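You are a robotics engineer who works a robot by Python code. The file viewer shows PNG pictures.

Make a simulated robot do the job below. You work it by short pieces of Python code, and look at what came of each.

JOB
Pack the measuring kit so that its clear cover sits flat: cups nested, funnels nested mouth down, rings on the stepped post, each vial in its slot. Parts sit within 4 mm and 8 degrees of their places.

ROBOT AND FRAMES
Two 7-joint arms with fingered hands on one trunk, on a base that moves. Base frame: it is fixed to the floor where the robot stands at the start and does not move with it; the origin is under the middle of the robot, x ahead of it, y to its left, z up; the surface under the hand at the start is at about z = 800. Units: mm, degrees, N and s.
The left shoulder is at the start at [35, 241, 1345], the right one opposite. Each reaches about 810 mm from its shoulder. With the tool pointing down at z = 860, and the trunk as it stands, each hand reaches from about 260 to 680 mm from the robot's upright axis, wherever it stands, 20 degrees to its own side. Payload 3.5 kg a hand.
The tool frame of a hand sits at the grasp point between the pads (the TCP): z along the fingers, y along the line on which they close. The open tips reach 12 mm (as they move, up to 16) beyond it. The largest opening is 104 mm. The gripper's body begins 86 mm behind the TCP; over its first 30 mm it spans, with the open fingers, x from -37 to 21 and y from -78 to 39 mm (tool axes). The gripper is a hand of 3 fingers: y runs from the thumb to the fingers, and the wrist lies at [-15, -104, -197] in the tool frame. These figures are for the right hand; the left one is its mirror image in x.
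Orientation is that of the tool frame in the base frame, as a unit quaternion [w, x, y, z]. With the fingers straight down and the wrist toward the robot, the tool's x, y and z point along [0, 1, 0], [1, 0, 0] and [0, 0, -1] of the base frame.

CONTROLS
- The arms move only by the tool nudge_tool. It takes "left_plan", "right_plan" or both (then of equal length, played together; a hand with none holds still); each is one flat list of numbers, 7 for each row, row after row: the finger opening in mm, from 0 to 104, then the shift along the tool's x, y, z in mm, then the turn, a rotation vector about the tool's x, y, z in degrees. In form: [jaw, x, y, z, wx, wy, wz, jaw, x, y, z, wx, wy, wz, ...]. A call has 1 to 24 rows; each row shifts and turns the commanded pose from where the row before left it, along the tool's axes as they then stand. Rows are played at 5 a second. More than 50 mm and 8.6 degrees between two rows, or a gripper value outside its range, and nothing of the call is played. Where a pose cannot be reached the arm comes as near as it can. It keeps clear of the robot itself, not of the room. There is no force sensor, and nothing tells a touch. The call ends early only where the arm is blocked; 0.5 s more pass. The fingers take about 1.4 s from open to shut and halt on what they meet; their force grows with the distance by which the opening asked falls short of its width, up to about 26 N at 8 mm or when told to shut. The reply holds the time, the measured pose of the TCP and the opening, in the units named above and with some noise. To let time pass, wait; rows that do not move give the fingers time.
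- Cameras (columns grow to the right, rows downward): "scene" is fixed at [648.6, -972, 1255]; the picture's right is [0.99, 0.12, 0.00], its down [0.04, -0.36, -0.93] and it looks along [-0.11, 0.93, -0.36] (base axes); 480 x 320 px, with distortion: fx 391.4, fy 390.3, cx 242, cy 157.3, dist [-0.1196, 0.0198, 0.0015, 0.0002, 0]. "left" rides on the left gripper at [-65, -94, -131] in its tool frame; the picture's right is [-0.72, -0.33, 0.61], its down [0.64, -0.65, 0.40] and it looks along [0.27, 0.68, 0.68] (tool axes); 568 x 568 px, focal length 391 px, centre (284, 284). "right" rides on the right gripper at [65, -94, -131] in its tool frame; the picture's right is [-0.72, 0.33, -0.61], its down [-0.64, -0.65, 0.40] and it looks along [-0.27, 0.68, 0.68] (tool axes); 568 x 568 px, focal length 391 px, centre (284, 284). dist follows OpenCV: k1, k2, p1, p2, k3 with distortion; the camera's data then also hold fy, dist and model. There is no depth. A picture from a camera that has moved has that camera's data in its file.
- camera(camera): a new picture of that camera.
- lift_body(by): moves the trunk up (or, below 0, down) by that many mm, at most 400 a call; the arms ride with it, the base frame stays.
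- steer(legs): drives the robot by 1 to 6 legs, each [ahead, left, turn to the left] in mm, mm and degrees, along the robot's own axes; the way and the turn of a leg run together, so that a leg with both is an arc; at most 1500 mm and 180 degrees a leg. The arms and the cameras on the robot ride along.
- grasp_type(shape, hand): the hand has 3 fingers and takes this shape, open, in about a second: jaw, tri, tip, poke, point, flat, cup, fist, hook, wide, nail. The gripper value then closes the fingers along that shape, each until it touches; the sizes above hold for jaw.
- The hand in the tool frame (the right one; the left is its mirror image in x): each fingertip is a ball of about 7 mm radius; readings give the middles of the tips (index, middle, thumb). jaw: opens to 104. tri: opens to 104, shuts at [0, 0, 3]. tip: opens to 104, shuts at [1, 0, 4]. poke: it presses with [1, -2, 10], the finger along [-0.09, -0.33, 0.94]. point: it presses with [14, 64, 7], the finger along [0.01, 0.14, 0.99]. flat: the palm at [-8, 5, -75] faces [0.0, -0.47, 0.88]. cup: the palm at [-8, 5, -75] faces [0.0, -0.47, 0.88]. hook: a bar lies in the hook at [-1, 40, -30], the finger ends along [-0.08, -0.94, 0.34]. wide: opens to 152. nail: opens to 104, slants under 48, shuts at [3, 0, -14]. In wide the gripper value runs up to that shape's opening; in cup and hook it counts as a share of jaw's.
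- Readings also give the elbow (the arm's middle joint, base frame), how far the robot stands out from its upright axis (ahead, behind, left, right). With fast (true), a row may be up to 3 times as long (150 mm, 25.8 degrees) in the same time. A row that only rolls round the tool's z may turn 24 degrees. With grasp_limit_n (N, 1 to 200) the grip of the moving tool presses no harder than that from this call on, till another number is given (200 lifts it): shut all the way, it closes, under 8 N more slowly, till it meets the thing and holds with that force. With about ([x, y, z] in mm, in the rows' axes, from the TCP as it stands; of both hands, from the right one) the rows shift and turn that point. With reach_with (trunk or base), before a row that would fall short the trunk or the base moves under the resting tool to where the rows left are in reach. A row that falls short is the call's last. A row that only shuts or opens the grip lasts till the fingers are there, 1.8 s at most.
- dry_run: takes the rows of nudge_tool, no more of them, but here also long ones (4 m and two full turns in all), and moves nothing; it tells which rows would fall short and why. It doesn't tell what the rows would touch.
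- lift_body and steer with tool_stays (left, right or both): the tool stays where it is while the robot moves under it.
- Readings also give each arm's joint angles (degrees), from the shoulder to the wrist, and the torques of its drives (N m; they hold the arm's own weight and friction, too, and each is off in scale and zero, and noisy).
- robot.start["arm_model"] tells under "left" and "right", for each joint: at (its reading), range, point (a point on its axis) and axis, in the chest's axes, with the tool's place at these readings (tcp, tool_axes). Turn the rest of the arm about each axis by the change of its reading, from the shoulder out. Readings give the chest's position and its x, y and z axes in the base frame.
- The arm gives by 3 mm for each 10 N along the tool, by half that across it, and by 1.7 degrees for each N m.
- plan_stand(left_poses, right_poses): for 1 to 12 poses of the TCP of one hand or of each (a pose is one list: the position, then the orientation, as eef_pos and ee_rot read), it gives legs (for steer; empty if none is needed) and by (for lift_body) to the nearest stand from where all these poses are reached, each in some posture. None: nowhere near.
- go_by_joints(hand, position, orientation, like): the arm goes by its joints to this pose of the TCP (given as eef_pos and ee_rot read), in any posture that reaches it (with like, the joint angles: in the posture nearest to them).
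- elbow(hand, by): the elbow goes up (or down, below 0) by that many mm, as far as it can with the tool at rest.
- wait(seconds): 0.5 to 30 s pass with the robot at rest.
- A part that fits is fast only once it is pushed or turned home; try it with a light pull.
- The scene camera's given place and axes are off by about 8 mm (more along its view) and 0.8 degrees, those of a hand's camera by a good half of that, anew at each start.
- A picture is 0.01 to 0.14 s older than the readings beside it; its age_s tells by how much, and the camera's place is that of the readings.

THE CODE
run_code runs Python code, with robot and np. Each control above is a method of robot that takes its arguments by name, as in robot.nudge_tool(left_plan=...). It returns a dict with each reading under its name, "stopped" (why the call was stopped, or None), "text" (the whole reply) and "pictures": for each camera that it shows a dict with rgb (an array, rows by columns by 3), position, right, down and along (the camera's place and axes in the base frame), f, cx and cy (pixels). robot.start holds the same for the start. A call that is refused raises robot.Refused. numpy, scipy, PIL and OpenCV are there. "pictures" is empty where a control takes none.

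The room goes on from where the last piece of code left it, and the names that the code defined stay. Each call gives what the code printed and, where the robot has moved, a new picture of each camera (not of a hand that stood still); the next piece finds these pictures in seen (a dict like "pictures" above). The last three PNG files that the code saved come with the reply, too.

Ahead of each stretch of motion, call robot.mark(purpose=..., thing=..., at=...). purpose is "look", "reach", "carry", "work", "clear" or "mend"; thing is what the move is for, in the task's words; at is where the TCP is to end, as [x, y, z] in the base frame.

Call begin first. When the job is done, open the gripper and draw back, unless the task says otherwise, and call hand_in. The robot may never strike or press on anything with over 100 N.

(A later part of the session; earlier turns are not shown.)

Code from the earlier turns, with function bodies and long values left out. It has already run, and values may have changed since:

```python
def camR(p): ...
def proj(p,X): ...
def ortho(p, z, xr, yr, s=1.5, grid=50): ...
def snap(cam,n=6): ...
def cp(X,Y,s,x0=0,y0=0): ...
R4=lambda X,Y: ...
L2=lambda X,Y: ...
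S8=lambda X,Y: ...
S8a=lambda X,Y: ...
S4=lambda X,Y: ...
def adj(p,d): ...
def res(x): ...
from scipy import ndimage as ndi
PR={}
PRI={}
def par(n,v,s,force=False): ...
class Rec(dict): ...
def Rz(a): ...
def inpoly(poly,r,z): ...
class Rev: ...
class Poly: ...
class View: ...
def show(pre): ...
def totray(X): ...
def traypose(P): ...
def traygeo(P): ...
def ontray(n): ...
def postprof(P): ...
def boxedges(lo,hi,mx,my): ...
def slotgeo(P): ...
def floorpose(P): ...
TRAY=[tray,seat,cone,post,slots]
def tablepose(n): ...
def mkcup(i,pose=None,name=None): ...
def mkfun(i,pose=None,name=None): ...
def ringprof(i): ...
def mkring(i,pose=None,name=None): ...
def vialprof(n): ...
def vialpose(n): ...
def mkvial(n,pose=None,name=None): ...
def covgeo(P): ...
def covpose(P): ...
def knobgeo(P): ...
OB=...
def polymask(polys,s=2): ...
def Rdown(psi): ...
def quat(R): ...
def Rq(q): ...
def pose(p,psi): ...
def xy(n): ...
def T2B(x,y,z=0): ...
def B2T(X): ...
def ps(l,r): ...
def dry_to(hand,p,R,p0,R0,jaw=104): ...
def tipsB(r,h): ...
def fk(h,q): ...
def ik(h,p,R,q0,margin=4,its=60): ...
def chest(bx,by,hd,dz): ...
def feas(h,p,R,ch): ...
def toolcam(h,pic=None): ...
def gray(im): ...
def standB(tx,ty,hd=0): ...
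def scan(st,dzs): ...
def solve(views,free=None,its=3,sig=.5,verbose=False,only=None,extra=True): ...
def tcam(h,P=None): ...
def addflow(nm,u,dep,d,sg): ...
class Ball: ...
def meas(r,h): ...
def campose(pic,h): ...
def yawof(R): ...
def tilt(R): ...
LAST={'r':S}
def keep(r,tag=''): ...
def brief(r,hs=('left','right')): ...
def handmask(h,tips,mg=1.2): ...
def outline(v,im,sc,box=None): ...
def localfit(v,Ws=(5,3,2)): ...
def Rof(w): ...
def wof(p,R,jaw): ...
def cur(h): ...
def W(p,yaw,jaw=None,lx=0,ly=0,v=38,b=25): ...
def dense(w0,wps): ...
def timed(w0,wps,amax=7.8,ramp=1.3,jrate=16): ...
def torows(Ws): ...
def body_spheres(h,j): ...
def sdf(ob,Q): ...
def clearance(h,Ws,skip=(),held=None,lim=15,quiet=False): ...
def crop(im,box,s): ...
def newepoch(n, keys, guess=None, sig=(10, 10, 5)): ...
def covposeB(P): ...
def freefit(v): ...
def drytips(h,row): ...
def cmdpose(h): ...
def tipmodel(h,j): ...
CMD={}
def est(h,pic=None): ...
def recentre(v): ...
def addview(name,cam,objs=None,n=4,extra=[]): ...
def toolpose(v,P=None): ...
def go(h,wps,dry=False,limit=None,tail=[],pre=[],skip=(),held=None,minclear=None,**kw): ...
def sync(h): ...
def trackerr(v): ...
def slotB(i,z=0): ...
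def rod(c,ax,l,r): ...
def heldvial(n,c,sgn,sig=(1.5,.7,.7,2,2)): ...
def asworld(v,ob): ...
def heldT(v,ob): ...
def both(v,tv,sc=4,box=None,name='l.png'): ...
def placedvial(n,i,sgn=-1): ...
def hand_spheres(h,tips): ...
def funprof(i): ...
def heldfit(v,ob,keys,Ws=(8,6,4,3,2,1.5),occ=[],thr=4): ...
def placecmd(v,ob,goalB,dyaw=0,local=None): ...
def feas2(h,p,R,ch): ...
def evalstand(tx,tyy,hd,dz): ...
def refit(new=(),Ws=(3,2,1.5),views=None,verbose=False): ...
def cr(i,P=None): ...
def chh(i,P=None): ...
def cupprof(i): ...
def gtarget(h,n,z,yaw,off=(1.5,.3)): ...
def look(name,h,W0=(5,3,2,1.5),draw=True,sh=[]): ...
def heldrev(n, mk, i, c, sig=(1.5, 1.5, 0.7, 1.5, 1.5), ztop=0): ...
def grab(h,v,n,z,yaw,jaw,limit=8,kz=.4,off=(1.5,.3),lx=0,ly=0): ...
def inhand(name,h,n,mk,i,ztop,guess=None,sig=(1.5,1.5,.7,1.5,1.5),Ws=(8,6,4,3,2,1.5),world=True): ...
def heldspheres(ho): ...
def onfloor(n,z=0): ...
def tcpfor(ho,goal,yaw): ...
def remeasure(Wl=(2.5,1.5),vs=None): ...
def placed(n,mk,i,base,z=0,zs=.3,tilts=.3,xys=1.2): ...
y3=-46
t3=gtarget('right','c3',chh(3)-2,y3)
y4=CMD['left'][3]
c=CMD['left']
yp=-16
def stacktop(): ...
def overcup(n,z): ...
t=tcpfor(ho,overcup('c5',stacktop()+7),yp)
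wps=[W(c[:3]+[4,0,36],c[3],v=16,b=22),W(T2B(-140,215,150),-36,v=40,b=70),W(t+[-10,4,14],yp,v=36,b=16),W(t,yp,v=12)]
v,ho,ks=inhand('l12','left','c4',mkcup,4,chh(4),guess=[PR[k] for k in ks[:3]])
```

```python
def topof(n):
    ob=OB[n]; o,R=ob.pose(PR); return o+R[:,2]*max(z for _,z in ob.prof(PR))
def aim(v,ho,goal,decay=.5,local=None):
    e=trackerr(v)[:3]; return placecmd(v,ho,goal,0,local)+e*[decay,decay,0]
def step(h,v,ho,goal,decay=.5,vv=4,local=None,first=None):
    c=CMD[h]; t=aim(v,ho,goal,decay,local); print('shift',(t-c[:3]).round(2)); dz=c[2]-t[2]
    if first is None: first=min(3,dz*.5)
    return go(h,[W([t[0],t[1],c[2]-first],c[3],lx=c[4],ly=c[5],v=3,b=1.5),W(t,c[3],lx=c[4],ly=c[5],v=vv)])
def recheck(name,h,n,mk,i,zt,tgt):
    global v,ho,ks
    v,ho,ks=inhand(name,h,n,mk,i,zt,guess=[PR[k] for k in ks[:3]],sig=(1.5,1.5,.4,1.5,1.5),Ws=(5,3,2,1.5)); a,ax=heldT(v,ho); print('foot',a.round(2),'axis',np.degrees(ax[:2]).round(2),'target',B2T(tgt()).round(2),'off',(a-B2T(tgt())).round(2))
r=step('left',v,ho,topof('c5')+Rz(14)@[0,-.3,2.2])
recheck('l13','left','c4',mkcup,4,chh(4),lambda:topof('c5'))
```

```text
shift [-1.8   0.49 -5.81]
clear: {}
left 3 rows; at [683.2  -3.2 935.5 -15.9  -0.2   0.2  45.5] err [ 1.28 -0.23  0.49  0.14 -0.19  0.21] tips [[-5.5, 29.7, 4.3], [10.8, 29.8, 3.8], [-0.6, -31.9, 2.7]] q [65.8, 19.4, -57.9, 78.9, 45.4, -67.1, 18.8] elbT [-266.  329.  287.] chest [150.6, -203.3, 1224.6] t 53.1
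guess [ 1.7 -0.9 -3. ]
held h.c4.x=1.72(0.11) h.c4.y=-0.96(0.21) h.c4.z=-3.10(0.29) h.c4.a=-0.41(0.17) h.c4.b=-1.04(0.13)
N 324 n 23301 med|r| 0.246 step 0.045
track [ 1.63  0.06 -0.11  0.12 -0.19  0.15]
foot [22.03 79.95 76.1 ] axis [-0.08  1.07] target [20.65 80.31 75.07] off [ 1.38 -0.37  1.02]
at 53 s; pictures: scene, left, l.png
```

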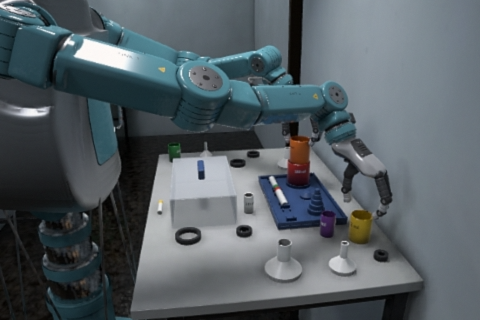

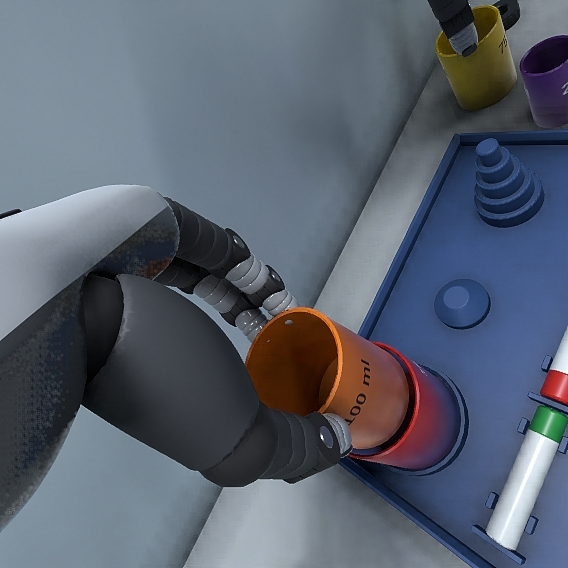

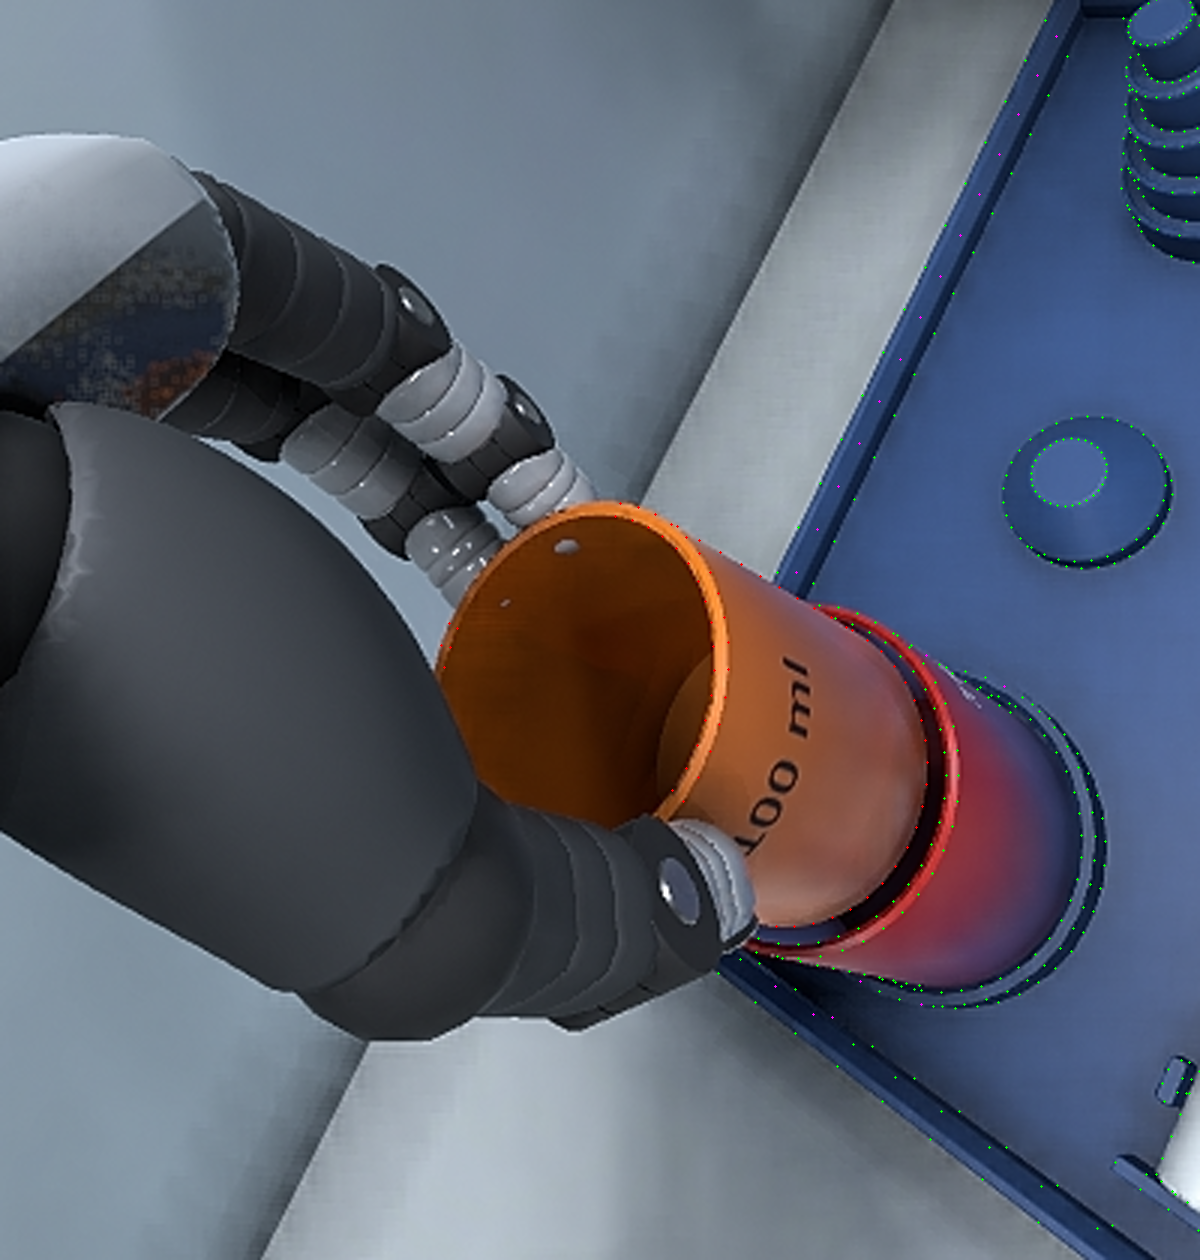

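```python
def step(h,v,ho,goal,decay=0,vv=4,local=None,first=None):
    c=CMD[h]; t=aim(v,ho,goal,decay,local); print('shift',(t-c[:3]).round(2)); dz=c[2]-t[2]
    if first is None: first=min(3,dz*.5)
    return go(h,[W([t[0],t[1],c[2]-first],c[3],lx=c[4],ly=c[5],v=1.5,b=.5),W(t,c[3],lx=c[4],ly=c[5],v=vv)])
r=step('left',v,ho,topof('c5')+Rz(14)@[0,-.3,-8],first=0.1)
recheck('l14','left','c4',mkcup,4,chh(4),lambda:topof('c5'))
```

```text
shift [-1.35 -0.27 -9.02]
clear: {}
left 5 rows; at [681.5  -3.3 926.5 -15.9  -0.2   0.2  45.5] err [ 0.88 -0.03  0.47  0.15 -0.18  0.19] tips [[-5.5, 29.7, 4.3], [10.8, 29.8, 3.8], [-0.6, -31.9, 2.7]] q [64.9, 19.4, -58.2, 78.9, 44.8, -66.2, 18.9] elbT [-267.  329.  283.] chest [150.6, -203.2, 1224.6] t 54.4
guess [ 1.7 -1.  -3.1]
held h.c4.x=1.76(0.11) h.c4.y=-0.92(0.22) h.c4.z=-3.08(0.30) h.c4.a=-0.46(0.18) h.c4.b=-1.01(0.15)
N 330 n 24114 med|r| 0.244 step 0.045
track [ 1.24 -0.21  0.27  0.1  -0.19  0.12]
foot [20.32 79.83 67.44] axis [-0.12  1.09] target [20.65 80.29 75.07] off [-0.33 -0.46 -7.63]
at 54 s; pictures: scene, left, l.png
```

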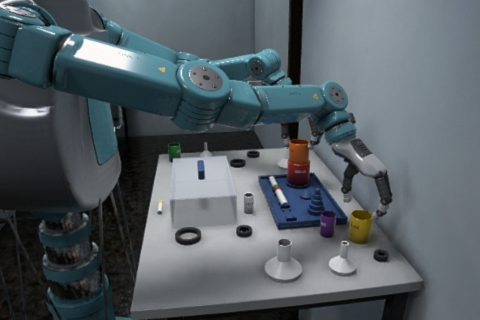

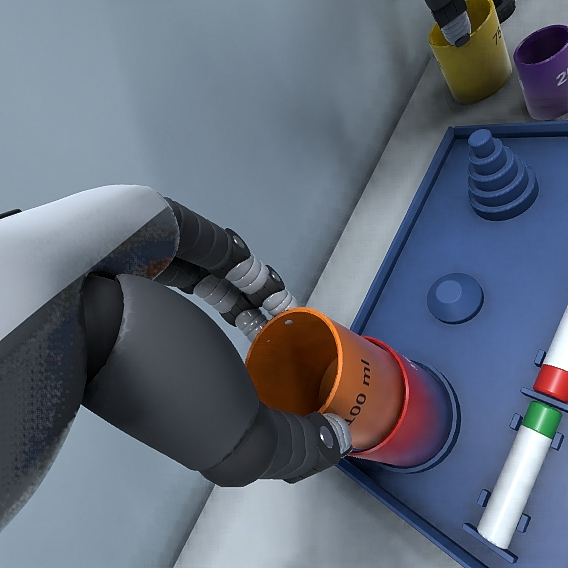

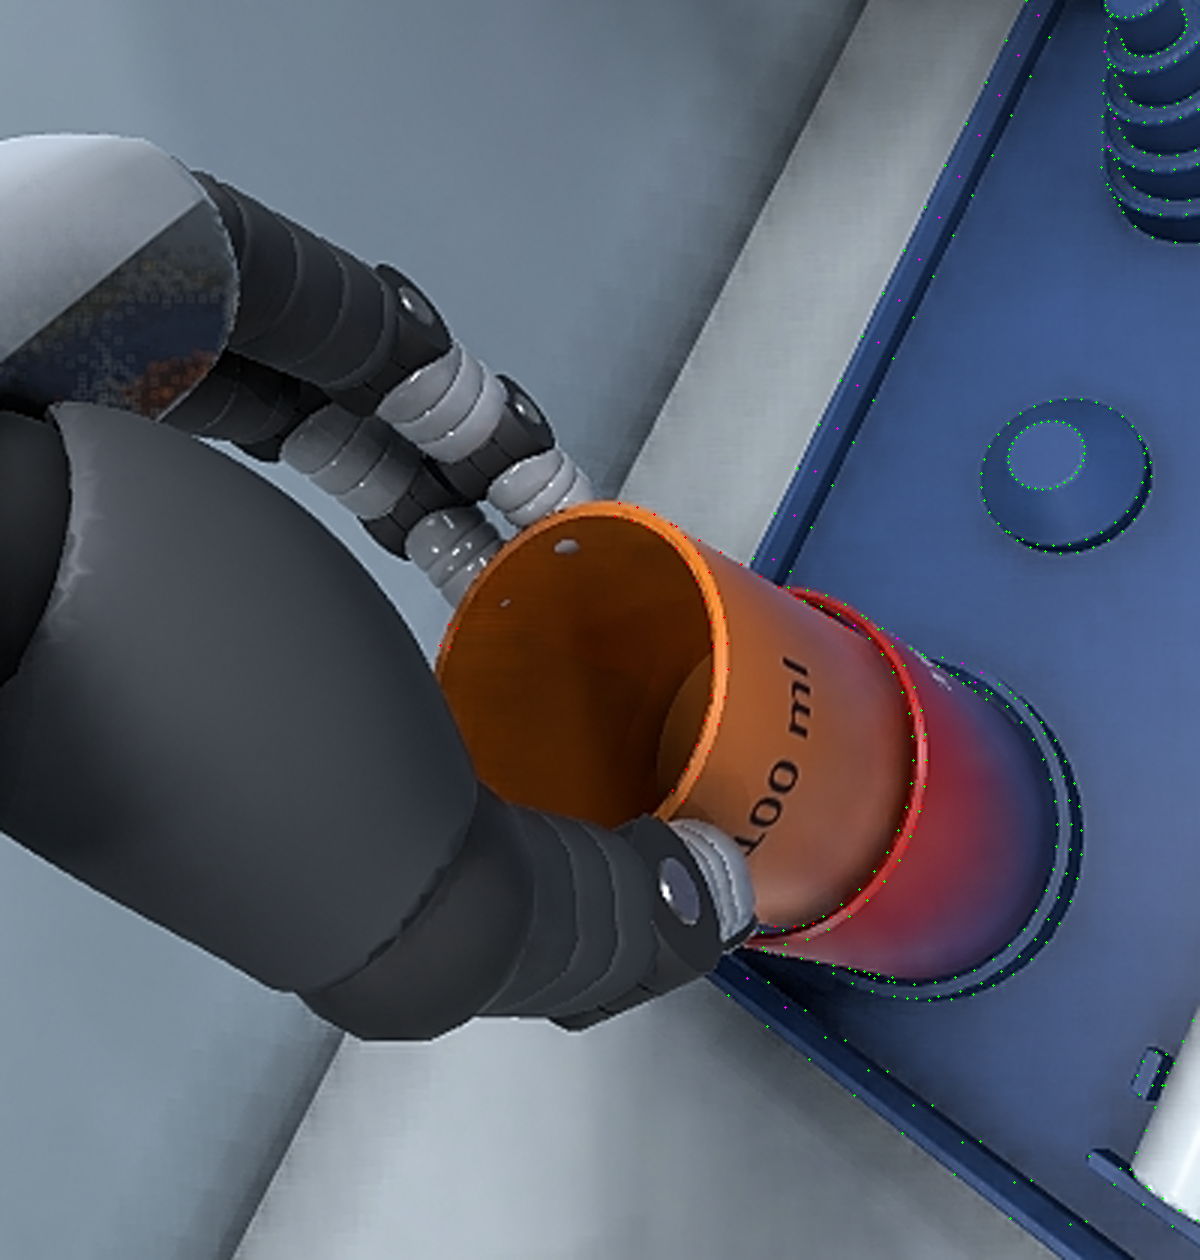

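```python
def sink(h,v,dx=(0,0),gap=1.2):
    c=CMD[h]; low=max(t[2] for t in LAST['r'][h+'_fingertips'])+7; z=PR['table.z']+PR['tray.fl']+stacktop()+low+gap-trackerr(v)[2]*.5
    t=np.array([c[0]+dx[0],c[1]+dx[1],z]); return go(h,[W(t+[0,0,6],c[3],v=12,b=3),W(t,c[3],v=5)])
r=sink('left',v,(.5,0))
robot.mark(purpose='clear',thing='orange cup',at=list(map(float,CMD['left'][:3]+[0,0,20])))
r=go('left',[],tail=[64])
placed('c4',mkcup,4,'p.c5',3,3,1.2); OB['c4'].circ=[2,3]; OB['c4'].sil=[]
v=look('l15','left',W0=(6,4,3,2,1.5),sh=['p.c5.','p.c4.'],draw=False); v.draw('l.png',4,(200,260,500,520))
```

```text
clear: {'c5': (0.8, 'row 5.0 s23')}
left 5 rows; at [682.   -3.6 887.9 -15.9  -0.1   0.2  45.5] err [ 0.88 -0.34 -0.43  0.08 -0.14  0.19] tips [[-5.5, 29.7, 4.3], [10.8, 29.8, 3.8], [-0.6, -31.9, 2.7]] q [61.7, 18.6, -59.1, 75.7, 42.7, -61.5, 17.8] elbT [-277.  326.  266.] chest [150.5, -203.2, 1224.6] t 55.8
left 1 rows; at [682.1  -3.6 888.3 -15.9  -0.1   0.2  63.3] err [ 1.   -0.35 -0.06  0.08 -0.15  0.18] tips [[-6.3, 38.8, 4.1], [11.2, 38.1, 4.4], [0.2, -39.4, 2.6]] q [61.7, 18.6, -59.1, 75.7, 42.7, -61.5, 17.8] elbT [-275.  329.  267.] chest [150.5, -203.2, 1224.6] t 57.0
N 341 n 24863 med|r| 0.242 step 0.116
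track [ 0.59 -0.14  0.19  0.11 -0.17  0.15]
p.c5. x=20.55(0.26) y=80.42(0.11) z=0.91(0.24) a=0.11(0.10) b=0.09(0.16)
p.c4. x=20.16(0.98) y=79.96(0.56) z=6.75(0.73) a=-0.80(0.57) b=-1.80(0.48)
at 57 s; pictures: scene, left, l.png
```

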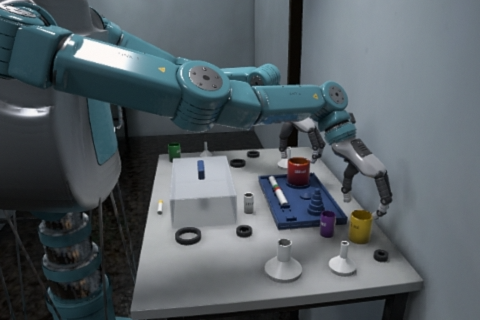

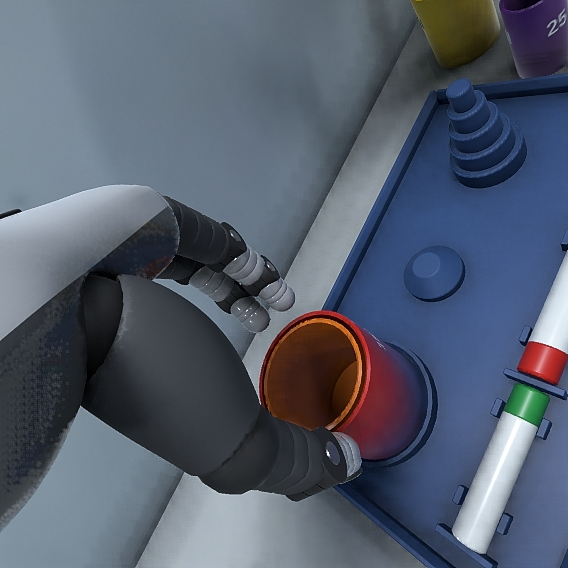

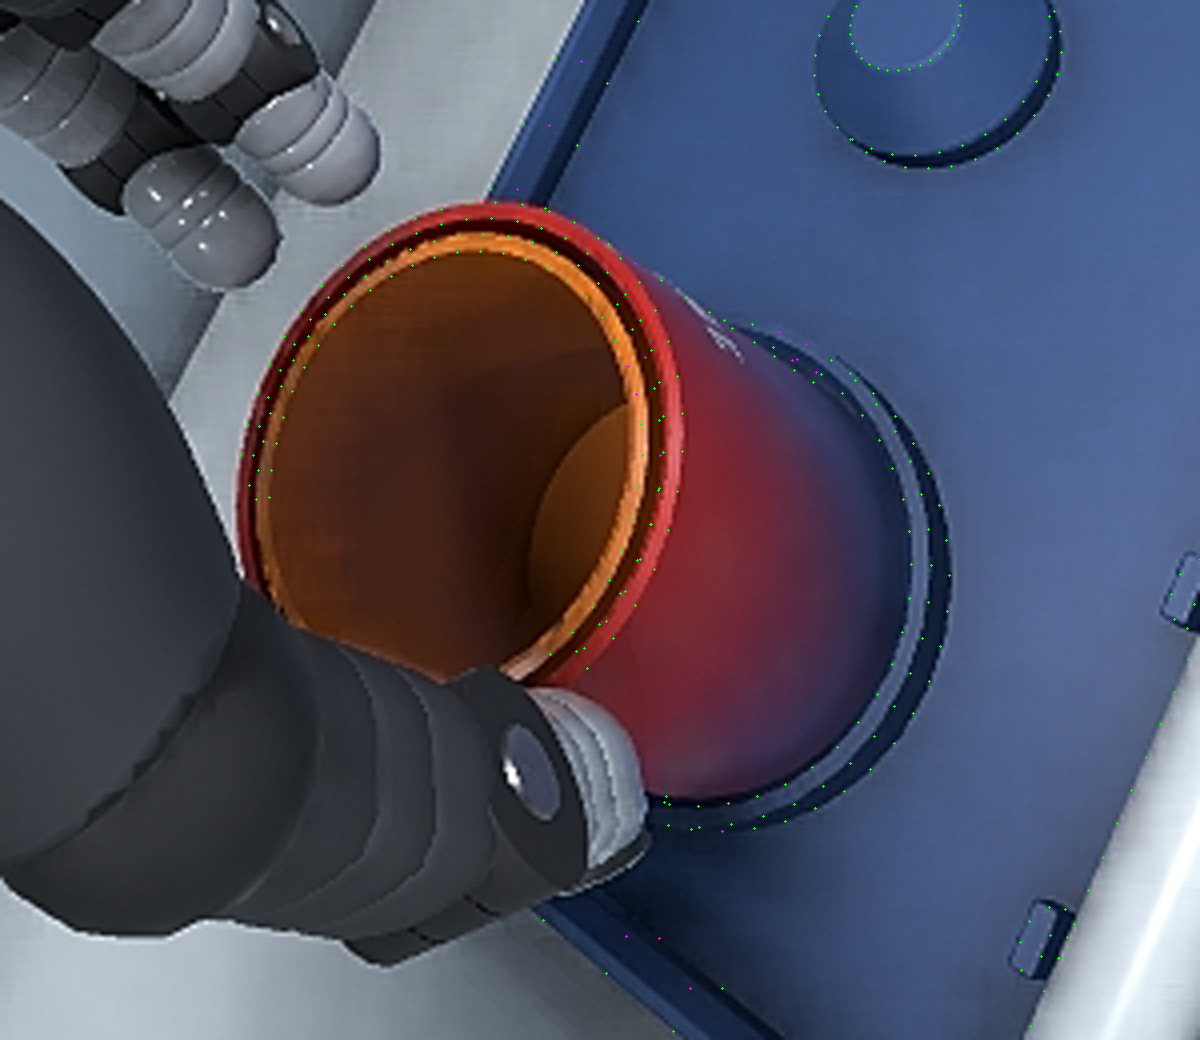

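```python
COL={5:(190,45,50),4:(225,125,40),3:(200,170,40),2:(50,150,70),1:(130,55,170),0:(200,200,205)}
class Rim:
    solid=False; w=1.5
    def __init__(s,name,body,r,z,col,width=2.1,n=60): s.name,s.body,s.r,s.z,s.col,s.width,s.n=name,body,r,z,np.array(col,float),width,n; s.pose=body.pose
    def samples(s,P,c,dr=0):
        o,R=s.body.pose(P); th=(np.arange(s.n)+.5)/s.n*2*np.pi; e=np.stack([np.cos(th),np.sin(th),0*th],1)
        return (e*(s.r(P)+dr)+[0,0,s.z(P)])@R.T+o,np.stack([-np.sin(th),np.cos(th),0*th],1)@R.T,np.ones(s.n,bool)
_measure=View.measure
def measure2(s,W=3,thr=4,only=None,amb=0):
    allo=s.objs; rims=[o for o in allo if isinstance(o,Rim)]
    _measure(s,W,thr,only=[o.name for o in allo if not isinstance(o,Rim) and (only is None or o.name in only)])
    p=s.camera(); c=p['position']; H,Wd=s.im.shape[:2]
    for ob in rims:
        if only is not None and ob.name not in only: continue
        X,T,ok=ob.samples(PR,c); uv=proj(p,X); t=proj(p,X+T*.1)-uv; t/=np.linalg.norm(t,axis=1,keepdims=True); n=np.stack([-t[:,1],t[:,0]],1)
        wp=np.abs(((proj(p,ob.samples(PR,c,ob.width/2)[0])-proj(p,ob.samples(PR,c,-ob.width/2)[0]))*n).sum(1))
        ok=ok&(((X-c)@p['along'])>30)&(uv[:,0]>5)&(uv[:,0]<Wd-6)&(uv[:,1]>5)&(uv[:,1]<H-6)&(wp>1.2)
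        i=np.where(ok)[0]
        if s.mask is not None: i=i[s.mask[np.round(uv[i,1]).astype(int),np.round(uv[i,0]).astype(int)]==0]
        if len(i): i=i[s.visible(X[i]+[0,0,.3],c)]
        if not len(i): s.M[ob.name]=None; continue
        cu=ob.col/np.linalg.norm(ob.col); d=s.im@cu; cs=d/(np.linalg.norm(s.im,axis=-1)+1e-3); L=d*np.exp(-(np.degrees(np.arccos(np.clip(cs,-1,1)))/(16 if np.ptp(ob.col)>30 else 10))**2/2)
        ss=np.arange(-W-.5,W+.51,.25)
        def smp(k):
            q=uv[i,None]+n[i,None]*(ss[None,:,None]+k*wp[i,None,None]); return ndi.map_coordinates(L,[q[...,1],q[...,0]],order=1,mode='nearest')
        g=np.mean([smp(k) for k in(-.4,-.2,0,.2,.4)],0)-np.mean([smp(k) for k in(-.8,-.62,.62,.8)],0)
        lm=np.zeros(g.shape,bool); lm[:,1:-1]=(g[:,1:-1]>=g[:,:-2])&(g[:,1:-1]>g[:,2:]); score=np.where(lm,np.maximum(g,0)*np.exp(-.5*(ss/(W*.8))**2),0)
        k=np.clip(score.argmax(1),1,len(ss)-2); a=np.arange(len(i)); g0,g1,g2=g[a,k-1],g[a,k],g[a,k+1]; off=ss[k]+.25*np.clip(.5*(g0-g2)/(g0-2*g1+g2-1e-9),-1,1)
        s.M[ob.name]=dict(i=i,uv=uv[i]+n[i]*off[:,None],n=n[i],w=np.clip(g1/30,0,1)*(score[a,k]>0)*(g1>8)*ob.w*s.w,off=off)
View.measure=measure2
RIMS={}
def cuprim(i,body): return Rim(f'rim{i}',body,lambda P:cr(i,P)-P['cup.t']/2,lambda P:chh(i,P),COL[i])
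def nested(i):
    placed(f'c{i}',mkcup,i,f'p.c{i+1}',PR[f'p.c{i+1}.z']+3,2,.3); OB[f'c{i}'].w=0; RIMS[i]=cuprim(i,OB[f'c{i}'])
def world(): return TRAY+list(OB.values())+list(RIMS.values())
_addview=addview
def addview(name,cam,objs=None,n=4,extra=[]): return _addview(name,cam,world() if objs is None else objs,n,extra)
for k in'ab': PRI[f'p.c5.{k}']=(0,.15)
nested(4); v.objs=world(); v.M={}
refit([v],(5,4,3,2,1.5)); show(['p.c5.','p.c4.']); v.draw('l.png',6,(240,290,420,460),meas=True)
```

```text
N 341 n 24844 med|r| 0.241 step 0.059
p.c5. x=20.60(0.21) y=80.39(0.10) z=0.92(0.24) a=0.08(0.08) b=0.04(0.11)
p.c4. x=20.68(0.57) y=80.63(0.27) z=4.97(0.50) a=0.02(0.24) b=0.01(0.24)
at 57 s; pictures: l.png
```

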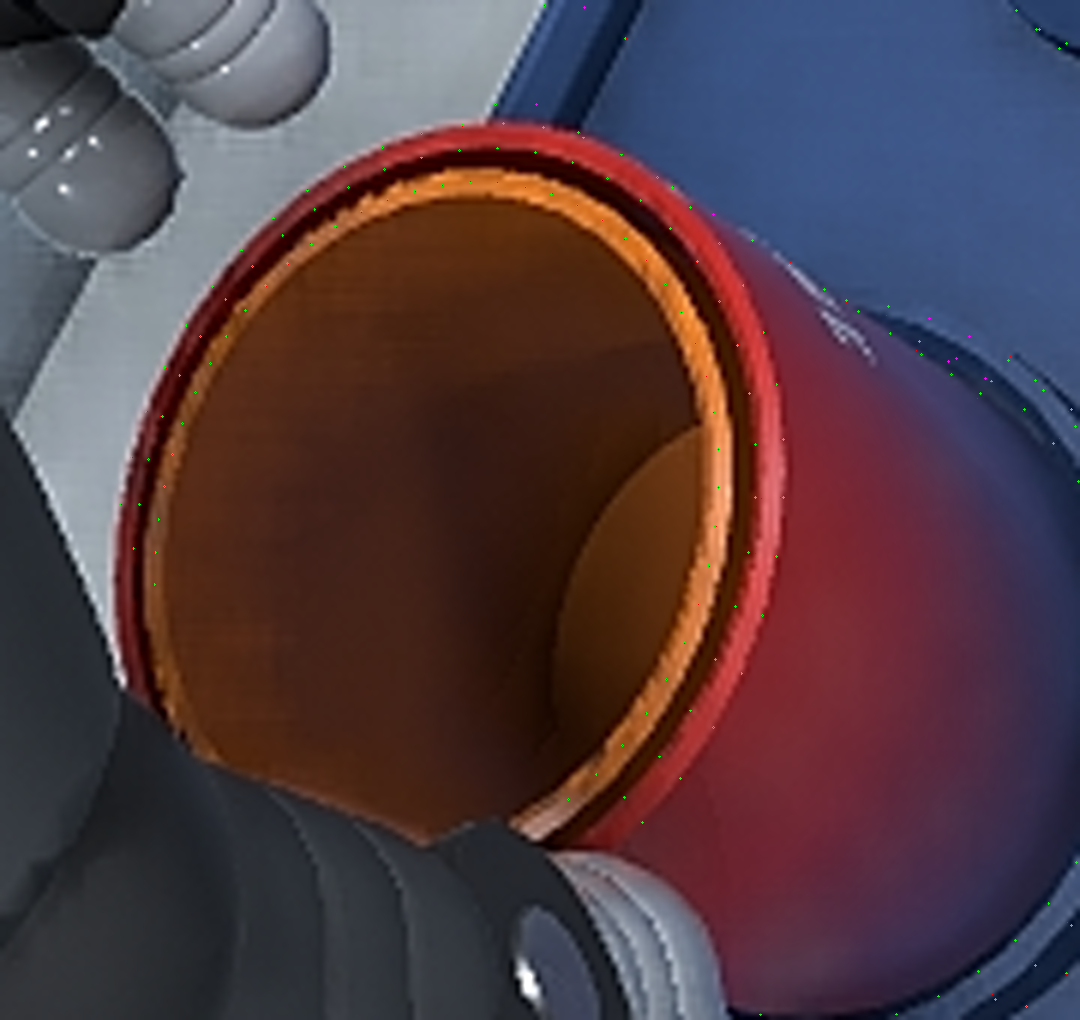

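```python
def nested(i):
    placed(f'c{i}',mkcup,i,f'p.c{i+1}',PR[f'p.c{i+1}.z']+4.02,.4,.2); OB[f'c{i}'].w=0; RIMS[i]=cuprim(i,OB[f'c{i}'])
c=CMD['left']; y2=-42; t2=gtarget('left','c2',chh(2)-2,y2,(1.5,-1.2))
wps=[W(c[:3]+[0,0,18],c[3],64,v=16,b=14),W(T2B(-230,285,100),y2+4,56,b=50),W(t2+[0,0,28],y2,54,v=25)]
Ws=go('left',wps,dry=True)
robot.mark(purpose='reach',thing='green cup',at=list(map(float,t2)))
r=go('left',wps,minclear=0)
v2=look('l16','left',sh=['c2.','f0.'])
v=look('r10','right',sh=['c3.'],draw=False)
robot.mark(purpose='reach',thing='yellow cup',at=list(map(float,t3)))
r=grab('right',v,'c3',chh(3)-2,y3,60,off=(1.2,-1.2)); OB.pop('c3')
v,ho,ks=inhand('r11','right','c3',mkcup,3,chh(3))
```

```text
clear: {'c5': (4.8, 'row 0.0 s23'), 'c4': (7.8, 'row 0.0 s23')}
DRY 15 every row is in reach
clear: {'c5': (4.8, 'row 0.0 s23'), 'c4': (7.8, 'row 0.0 s23')}
left 15 rows; at [293.3 158.1 880.8 -41.9  -0.2   0.2  54.4] err [-0.17  1.7   0.83  0.09 -0.15  0.16] tips [[-6.0, 34.3, 3.9], [11.2, 34.8, 4.3], [-0.2, -34.8, 3.1]] q [23.5, 102.6, -63.2, 134.9, 86.9, -14.4, -31.2] elbT [-524.  554.  463.] chest [150.4, -203.3, 1225.1] t 60.3
N 347 n 26037 med|r| 0.243 step 0.063
track [ 0.25  1.8   0.55  0.03 -0.12  0.24]
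c2. x=293.50(0.29) y=158.29(0.24) r=19.07(0.14) h=54.43(0.75) rb=19.04(0.18)
f0. x=388.44(0.29) y=195.95(0.25) r=20.96(0.10) rs=3.95(0.09) hc=23.76(0.81) h=51.27(0.45)
N 353 n 26343 med|r| 0.243 step 0.063
track [-0.69 -1.74 -0.14  0.01  0.09  0.3 ]
c3. x=808.76(0.26) y=-248.69(0.20) r=20.61(0.10) h=57.61(0.15) rb=21.98(0.13)
clear: {}
right 6 rows; at [ 809.1 -248.5  855.8  -46.     0.1    0.3   39.5] err [-1.87 -1.03 -0.16  0.05  0.08  0.3 ] tips [[5.9, 25.4, 3.5], [-10.9, 25.5, 3.5], [0.0, -28.9, 2.6]] q [74.5, -4.3, -59.3, 18.1, 15.2, -74.7, 89.3] elbT [-244. -180.  324.] chest [150.5, -203.3, 1225.1] t 62.9
guess [-0.3 -0.1 -2.1]
held h.c3.x=-0.32(0.17) h.c3.y=-1.84(0.33) h.c3.z=-1.92(0.46) h.c3.a=-0.23(0.28) h.c3.b=-0.59(0.22)
N 359 n 26444 med|r| 0.242 step 0.042
track [-1.57 -1.29 -0.05  0.01  0.06  0.3 ]
at 63 s; pictures: scene, right, left, l.png, r.png
```

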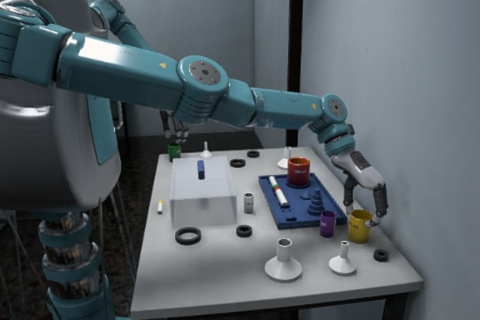

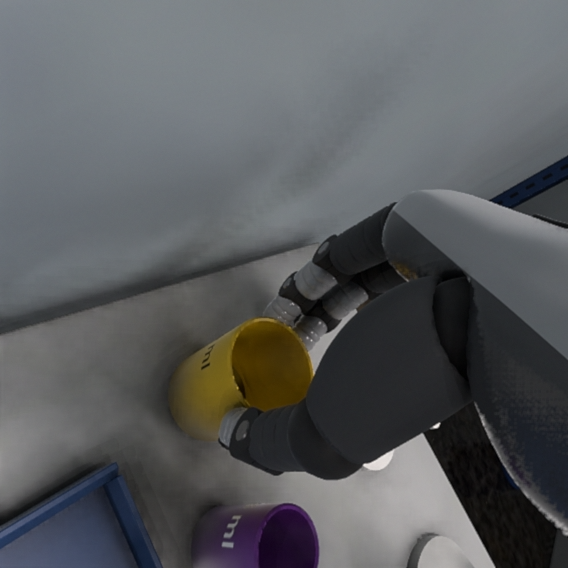

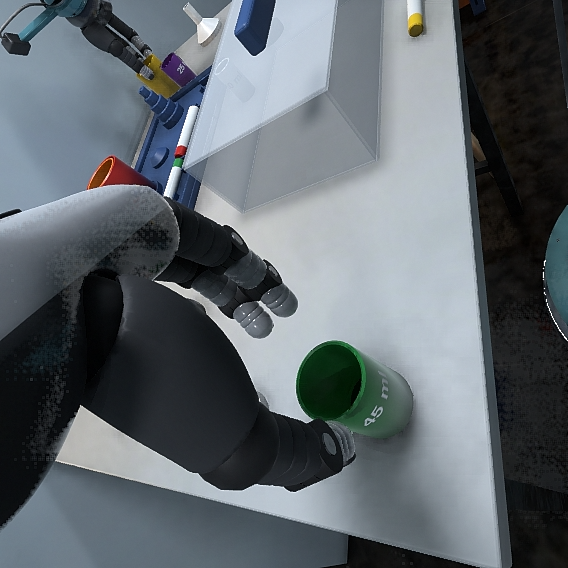

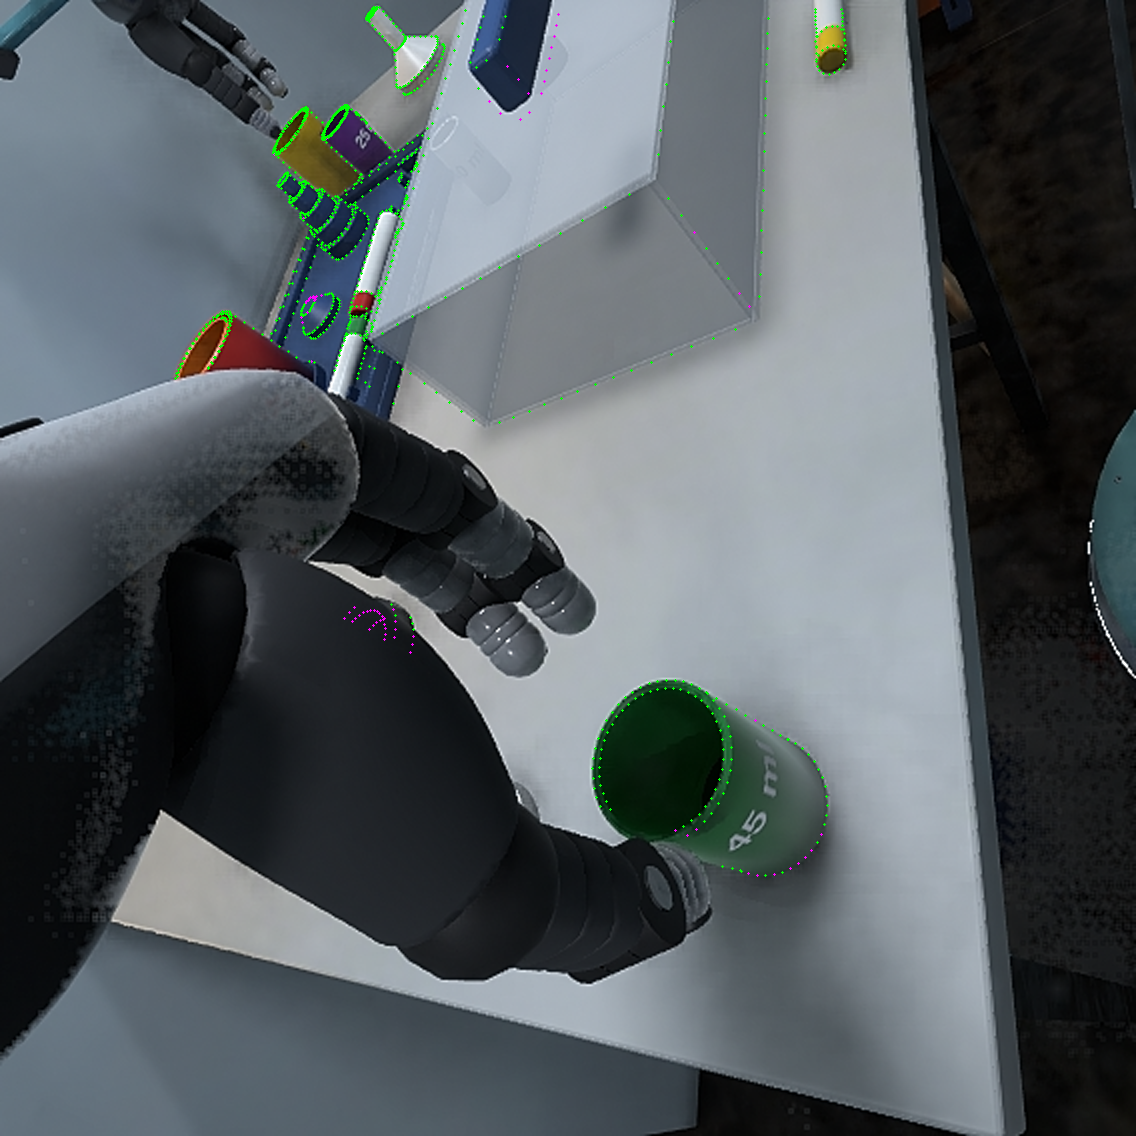

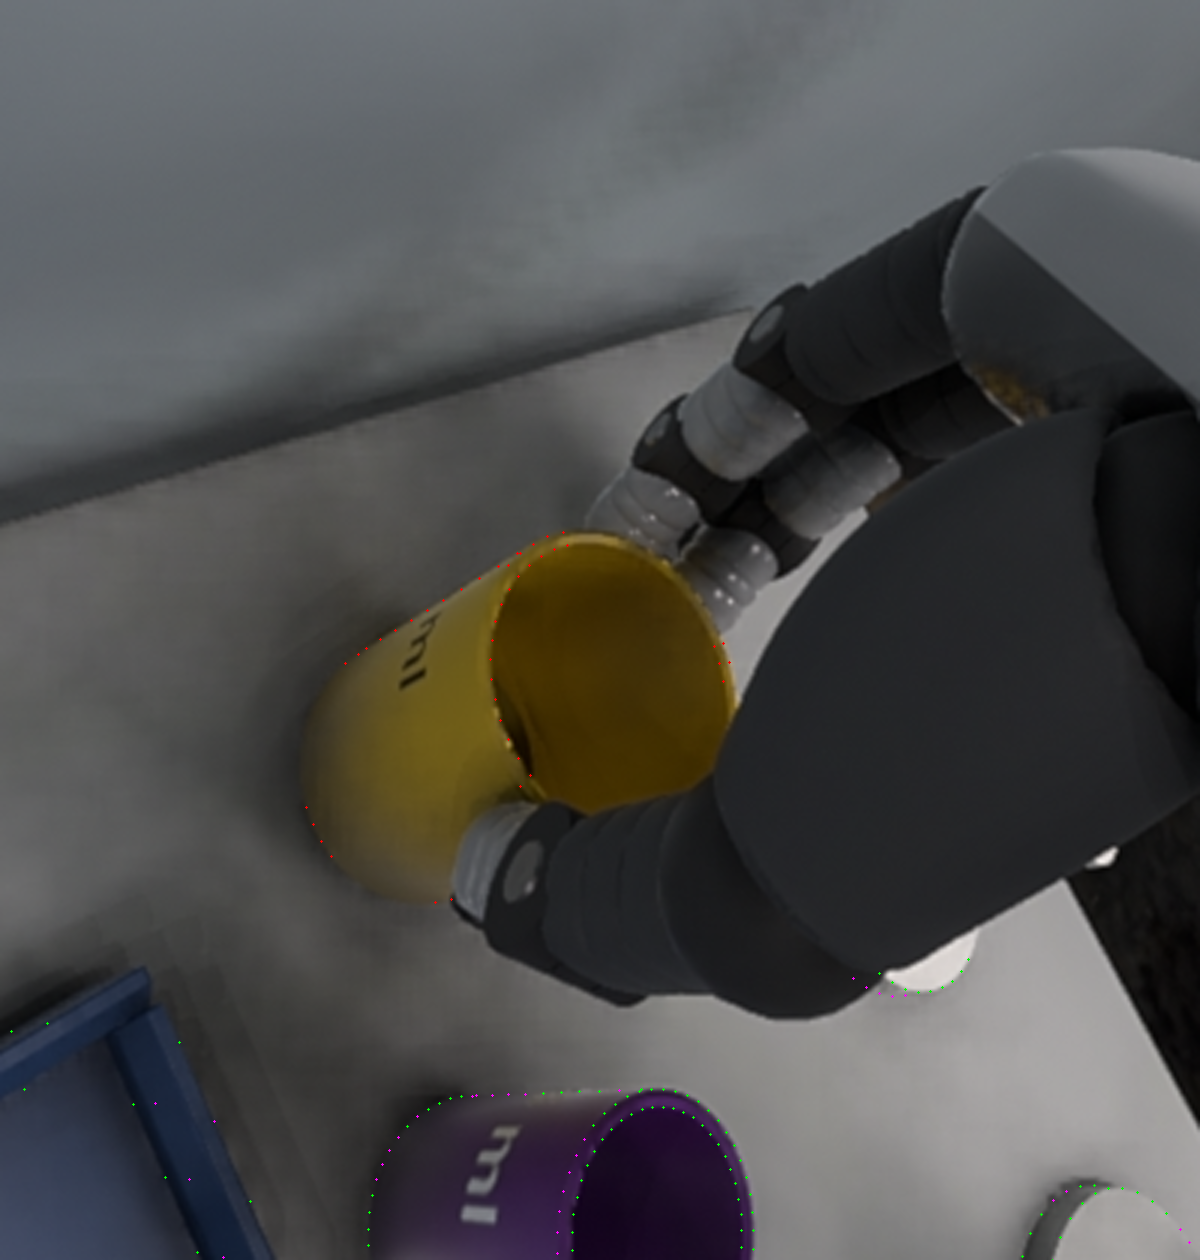

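```python
c=CMD['right']; yp=40; t=tcpfor(ho,topof('c4')+[0,0,6],yp)
wps=[W(c[:3]+[-4,2,62],c[3]+2,v=20,b=30),W(T2B(48,-95,152),-12,v=38,b=60),W(t+[2,-14,12],yp-3,v=36,b=14),W(t,yp,v=12)]
robot.mark(purpose='carry',thing='yellow cup',at=list(map(float,t-[0,0,50])))
r=go('right',wps,held=heldspheres(ho),minclear=3)
recheck('r12','right','c3',mkcup,3,chh(3),lambda:topof('c4')); show(['p.c4.','p.c5.'])
```

```text
clear: {'c5': (7.5, 'row 16.0 s135'), 'c4': (6.0, 'row 16.0 s121'), 'table': (-0.3, 'row 0.0 s121')}
right 16 rows; at [681.5  -1.1 939.5  40.    0.2   0.1  38. ] err [-1.38 -1.14  2.6  -0.03  0.21  0.1 ] tips [[5.9, 25.4, 3.5], [-11.1, 24.3, 3.6], [1.1, -29.0, 3.3]] q [73.5, -1.3, -67.6, 60.9, 39.8, -65.3, 32.7] elbT [-244. -191.  317.] chest [148.6, -203.2, 1225.5] t 66.6
guess [-0.3 -1.8 -1.9]
held h.c3.x=0.52(0.12) h.c3.y=-1.37(0.23) h.c3.z=-2.08(0.33) h.c3.a=0.39(0.19) h.c3.b=-1.57(0.15)
N 365 n 27007 med|r| 0.24 step 0.043
track [-1.59 -0.97  2.28 -0.    0.22  0.17]
foot [18.79 79.96 83.38] axis [-0.07  1.53] target [20.68 80.71 75.22] off [-1.89 -0.75  8.16]
p.c4. x=20.64(0.38) y=80.75(0.26) z=5.01(0.31) a=0.04(0.23) b=0.04(0.21)
p.c5. x=20.68(0.17) y=80.40(0.09) z=0.87(0.16) a=0.05(0.08) b=0.04(0.10)
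at 67 s; pictures: scene, right, r.png
```

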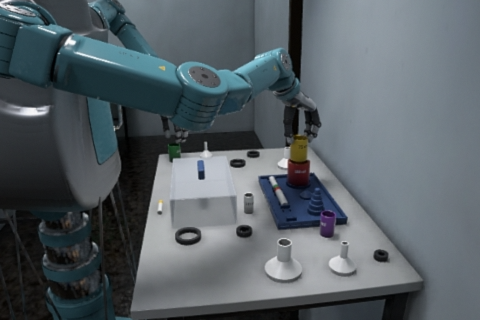

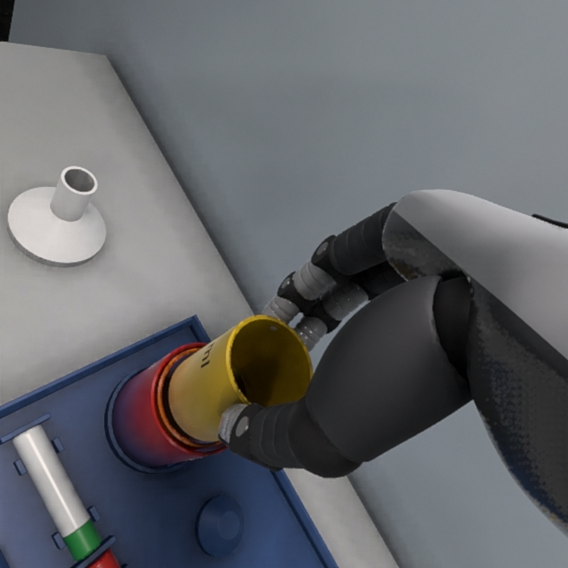

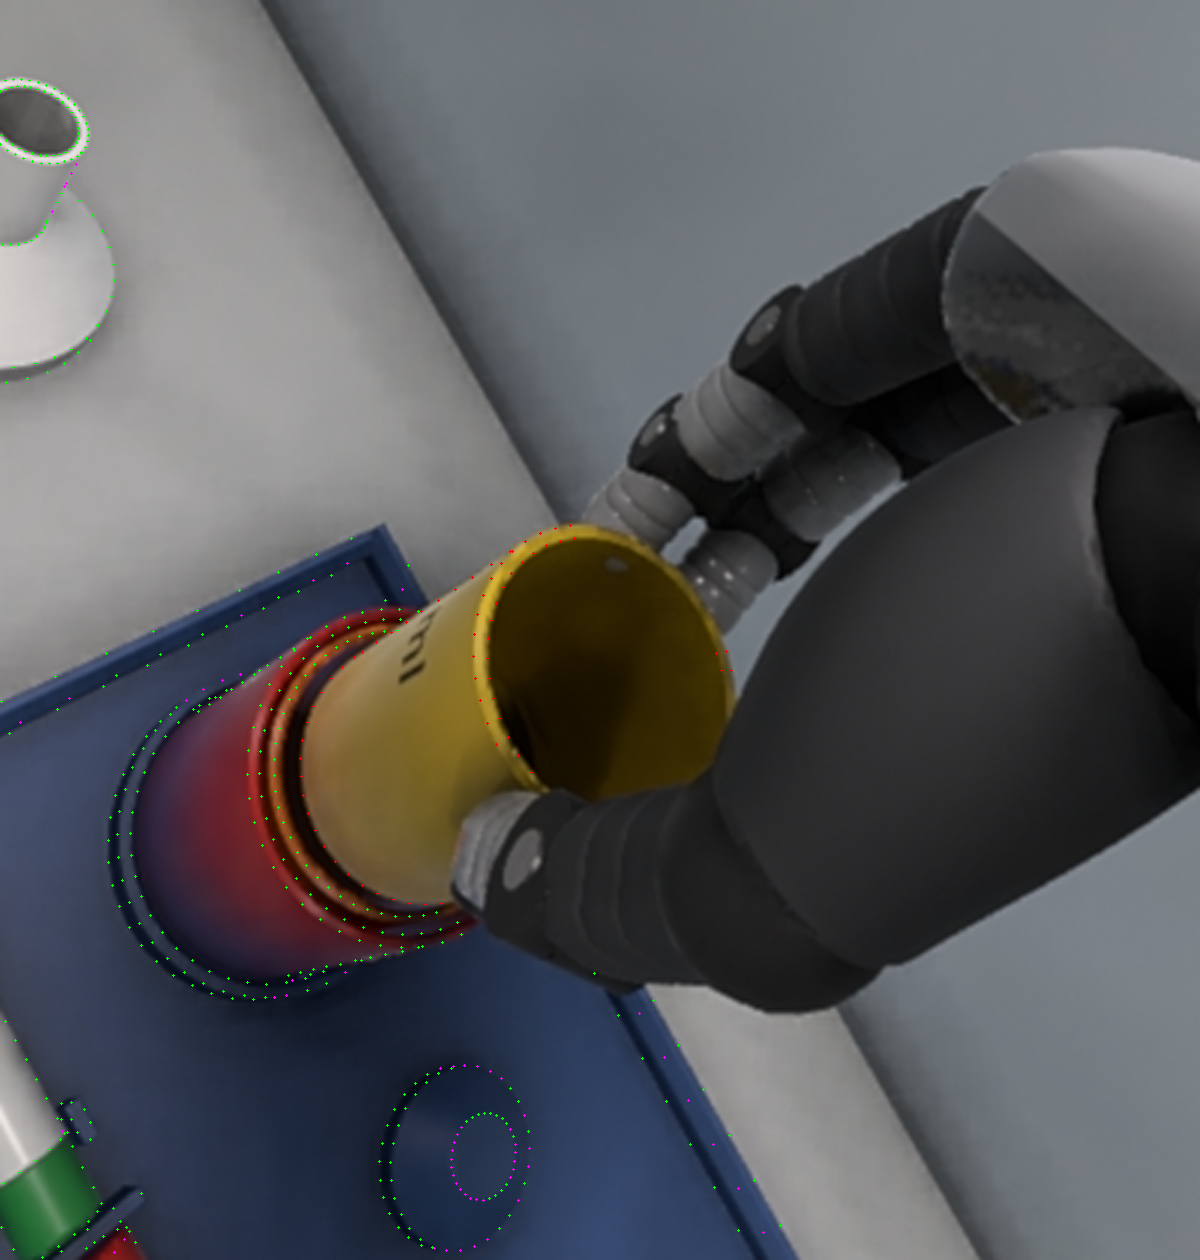

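```python
r=step('right',v,ho,topof('c4')+Rz(14)@[0,-.4,3.5],decay=.5,first=2)
recheck('r13','right','c3',mkcup,3,chh(3),lambda:topof('c4'))
```

```text
shift [ 0.96  0.31 -4.66]
clear: {}
right 4 rows; at [682.9   0.4 933.2  39.9   0.    0.1  38.4] err [-1.01  0.01  1.03 -0.09  0.03  0.05] tips [[6.0, 24.8, 3.7], [-11.1, 24.3, 3.6], [-0.6, -29.5, 2.1]] q [73.1, -1.8, -67.8, 59.6, 39.5, -64.2, 32.4] elbT [-246. -189.  315.] chest [148.6, -203.2, 1225.5] t 67.9
guess [ 0.5 -1.4 -2.1]
held h.c3.x=0.01(0.12) h.c3.y=-1.58(0.23) h.c3.z=-2.21(0.33) h.c3.a=0.10(0.19) h.c3.b=-0.62(0.14)
N 371 n 27562 med|r| 0.239 step 0.043
track [-0.87 -0.26  1.03 -0.11  0.07  0.13]
foot [20.68 80.99 77.58] axis [-0.07  0.52] target [20.5  80.76 75.45] off [0.19 0.23 2.14]
at 68 s; pictures: scene, right, r.png
```

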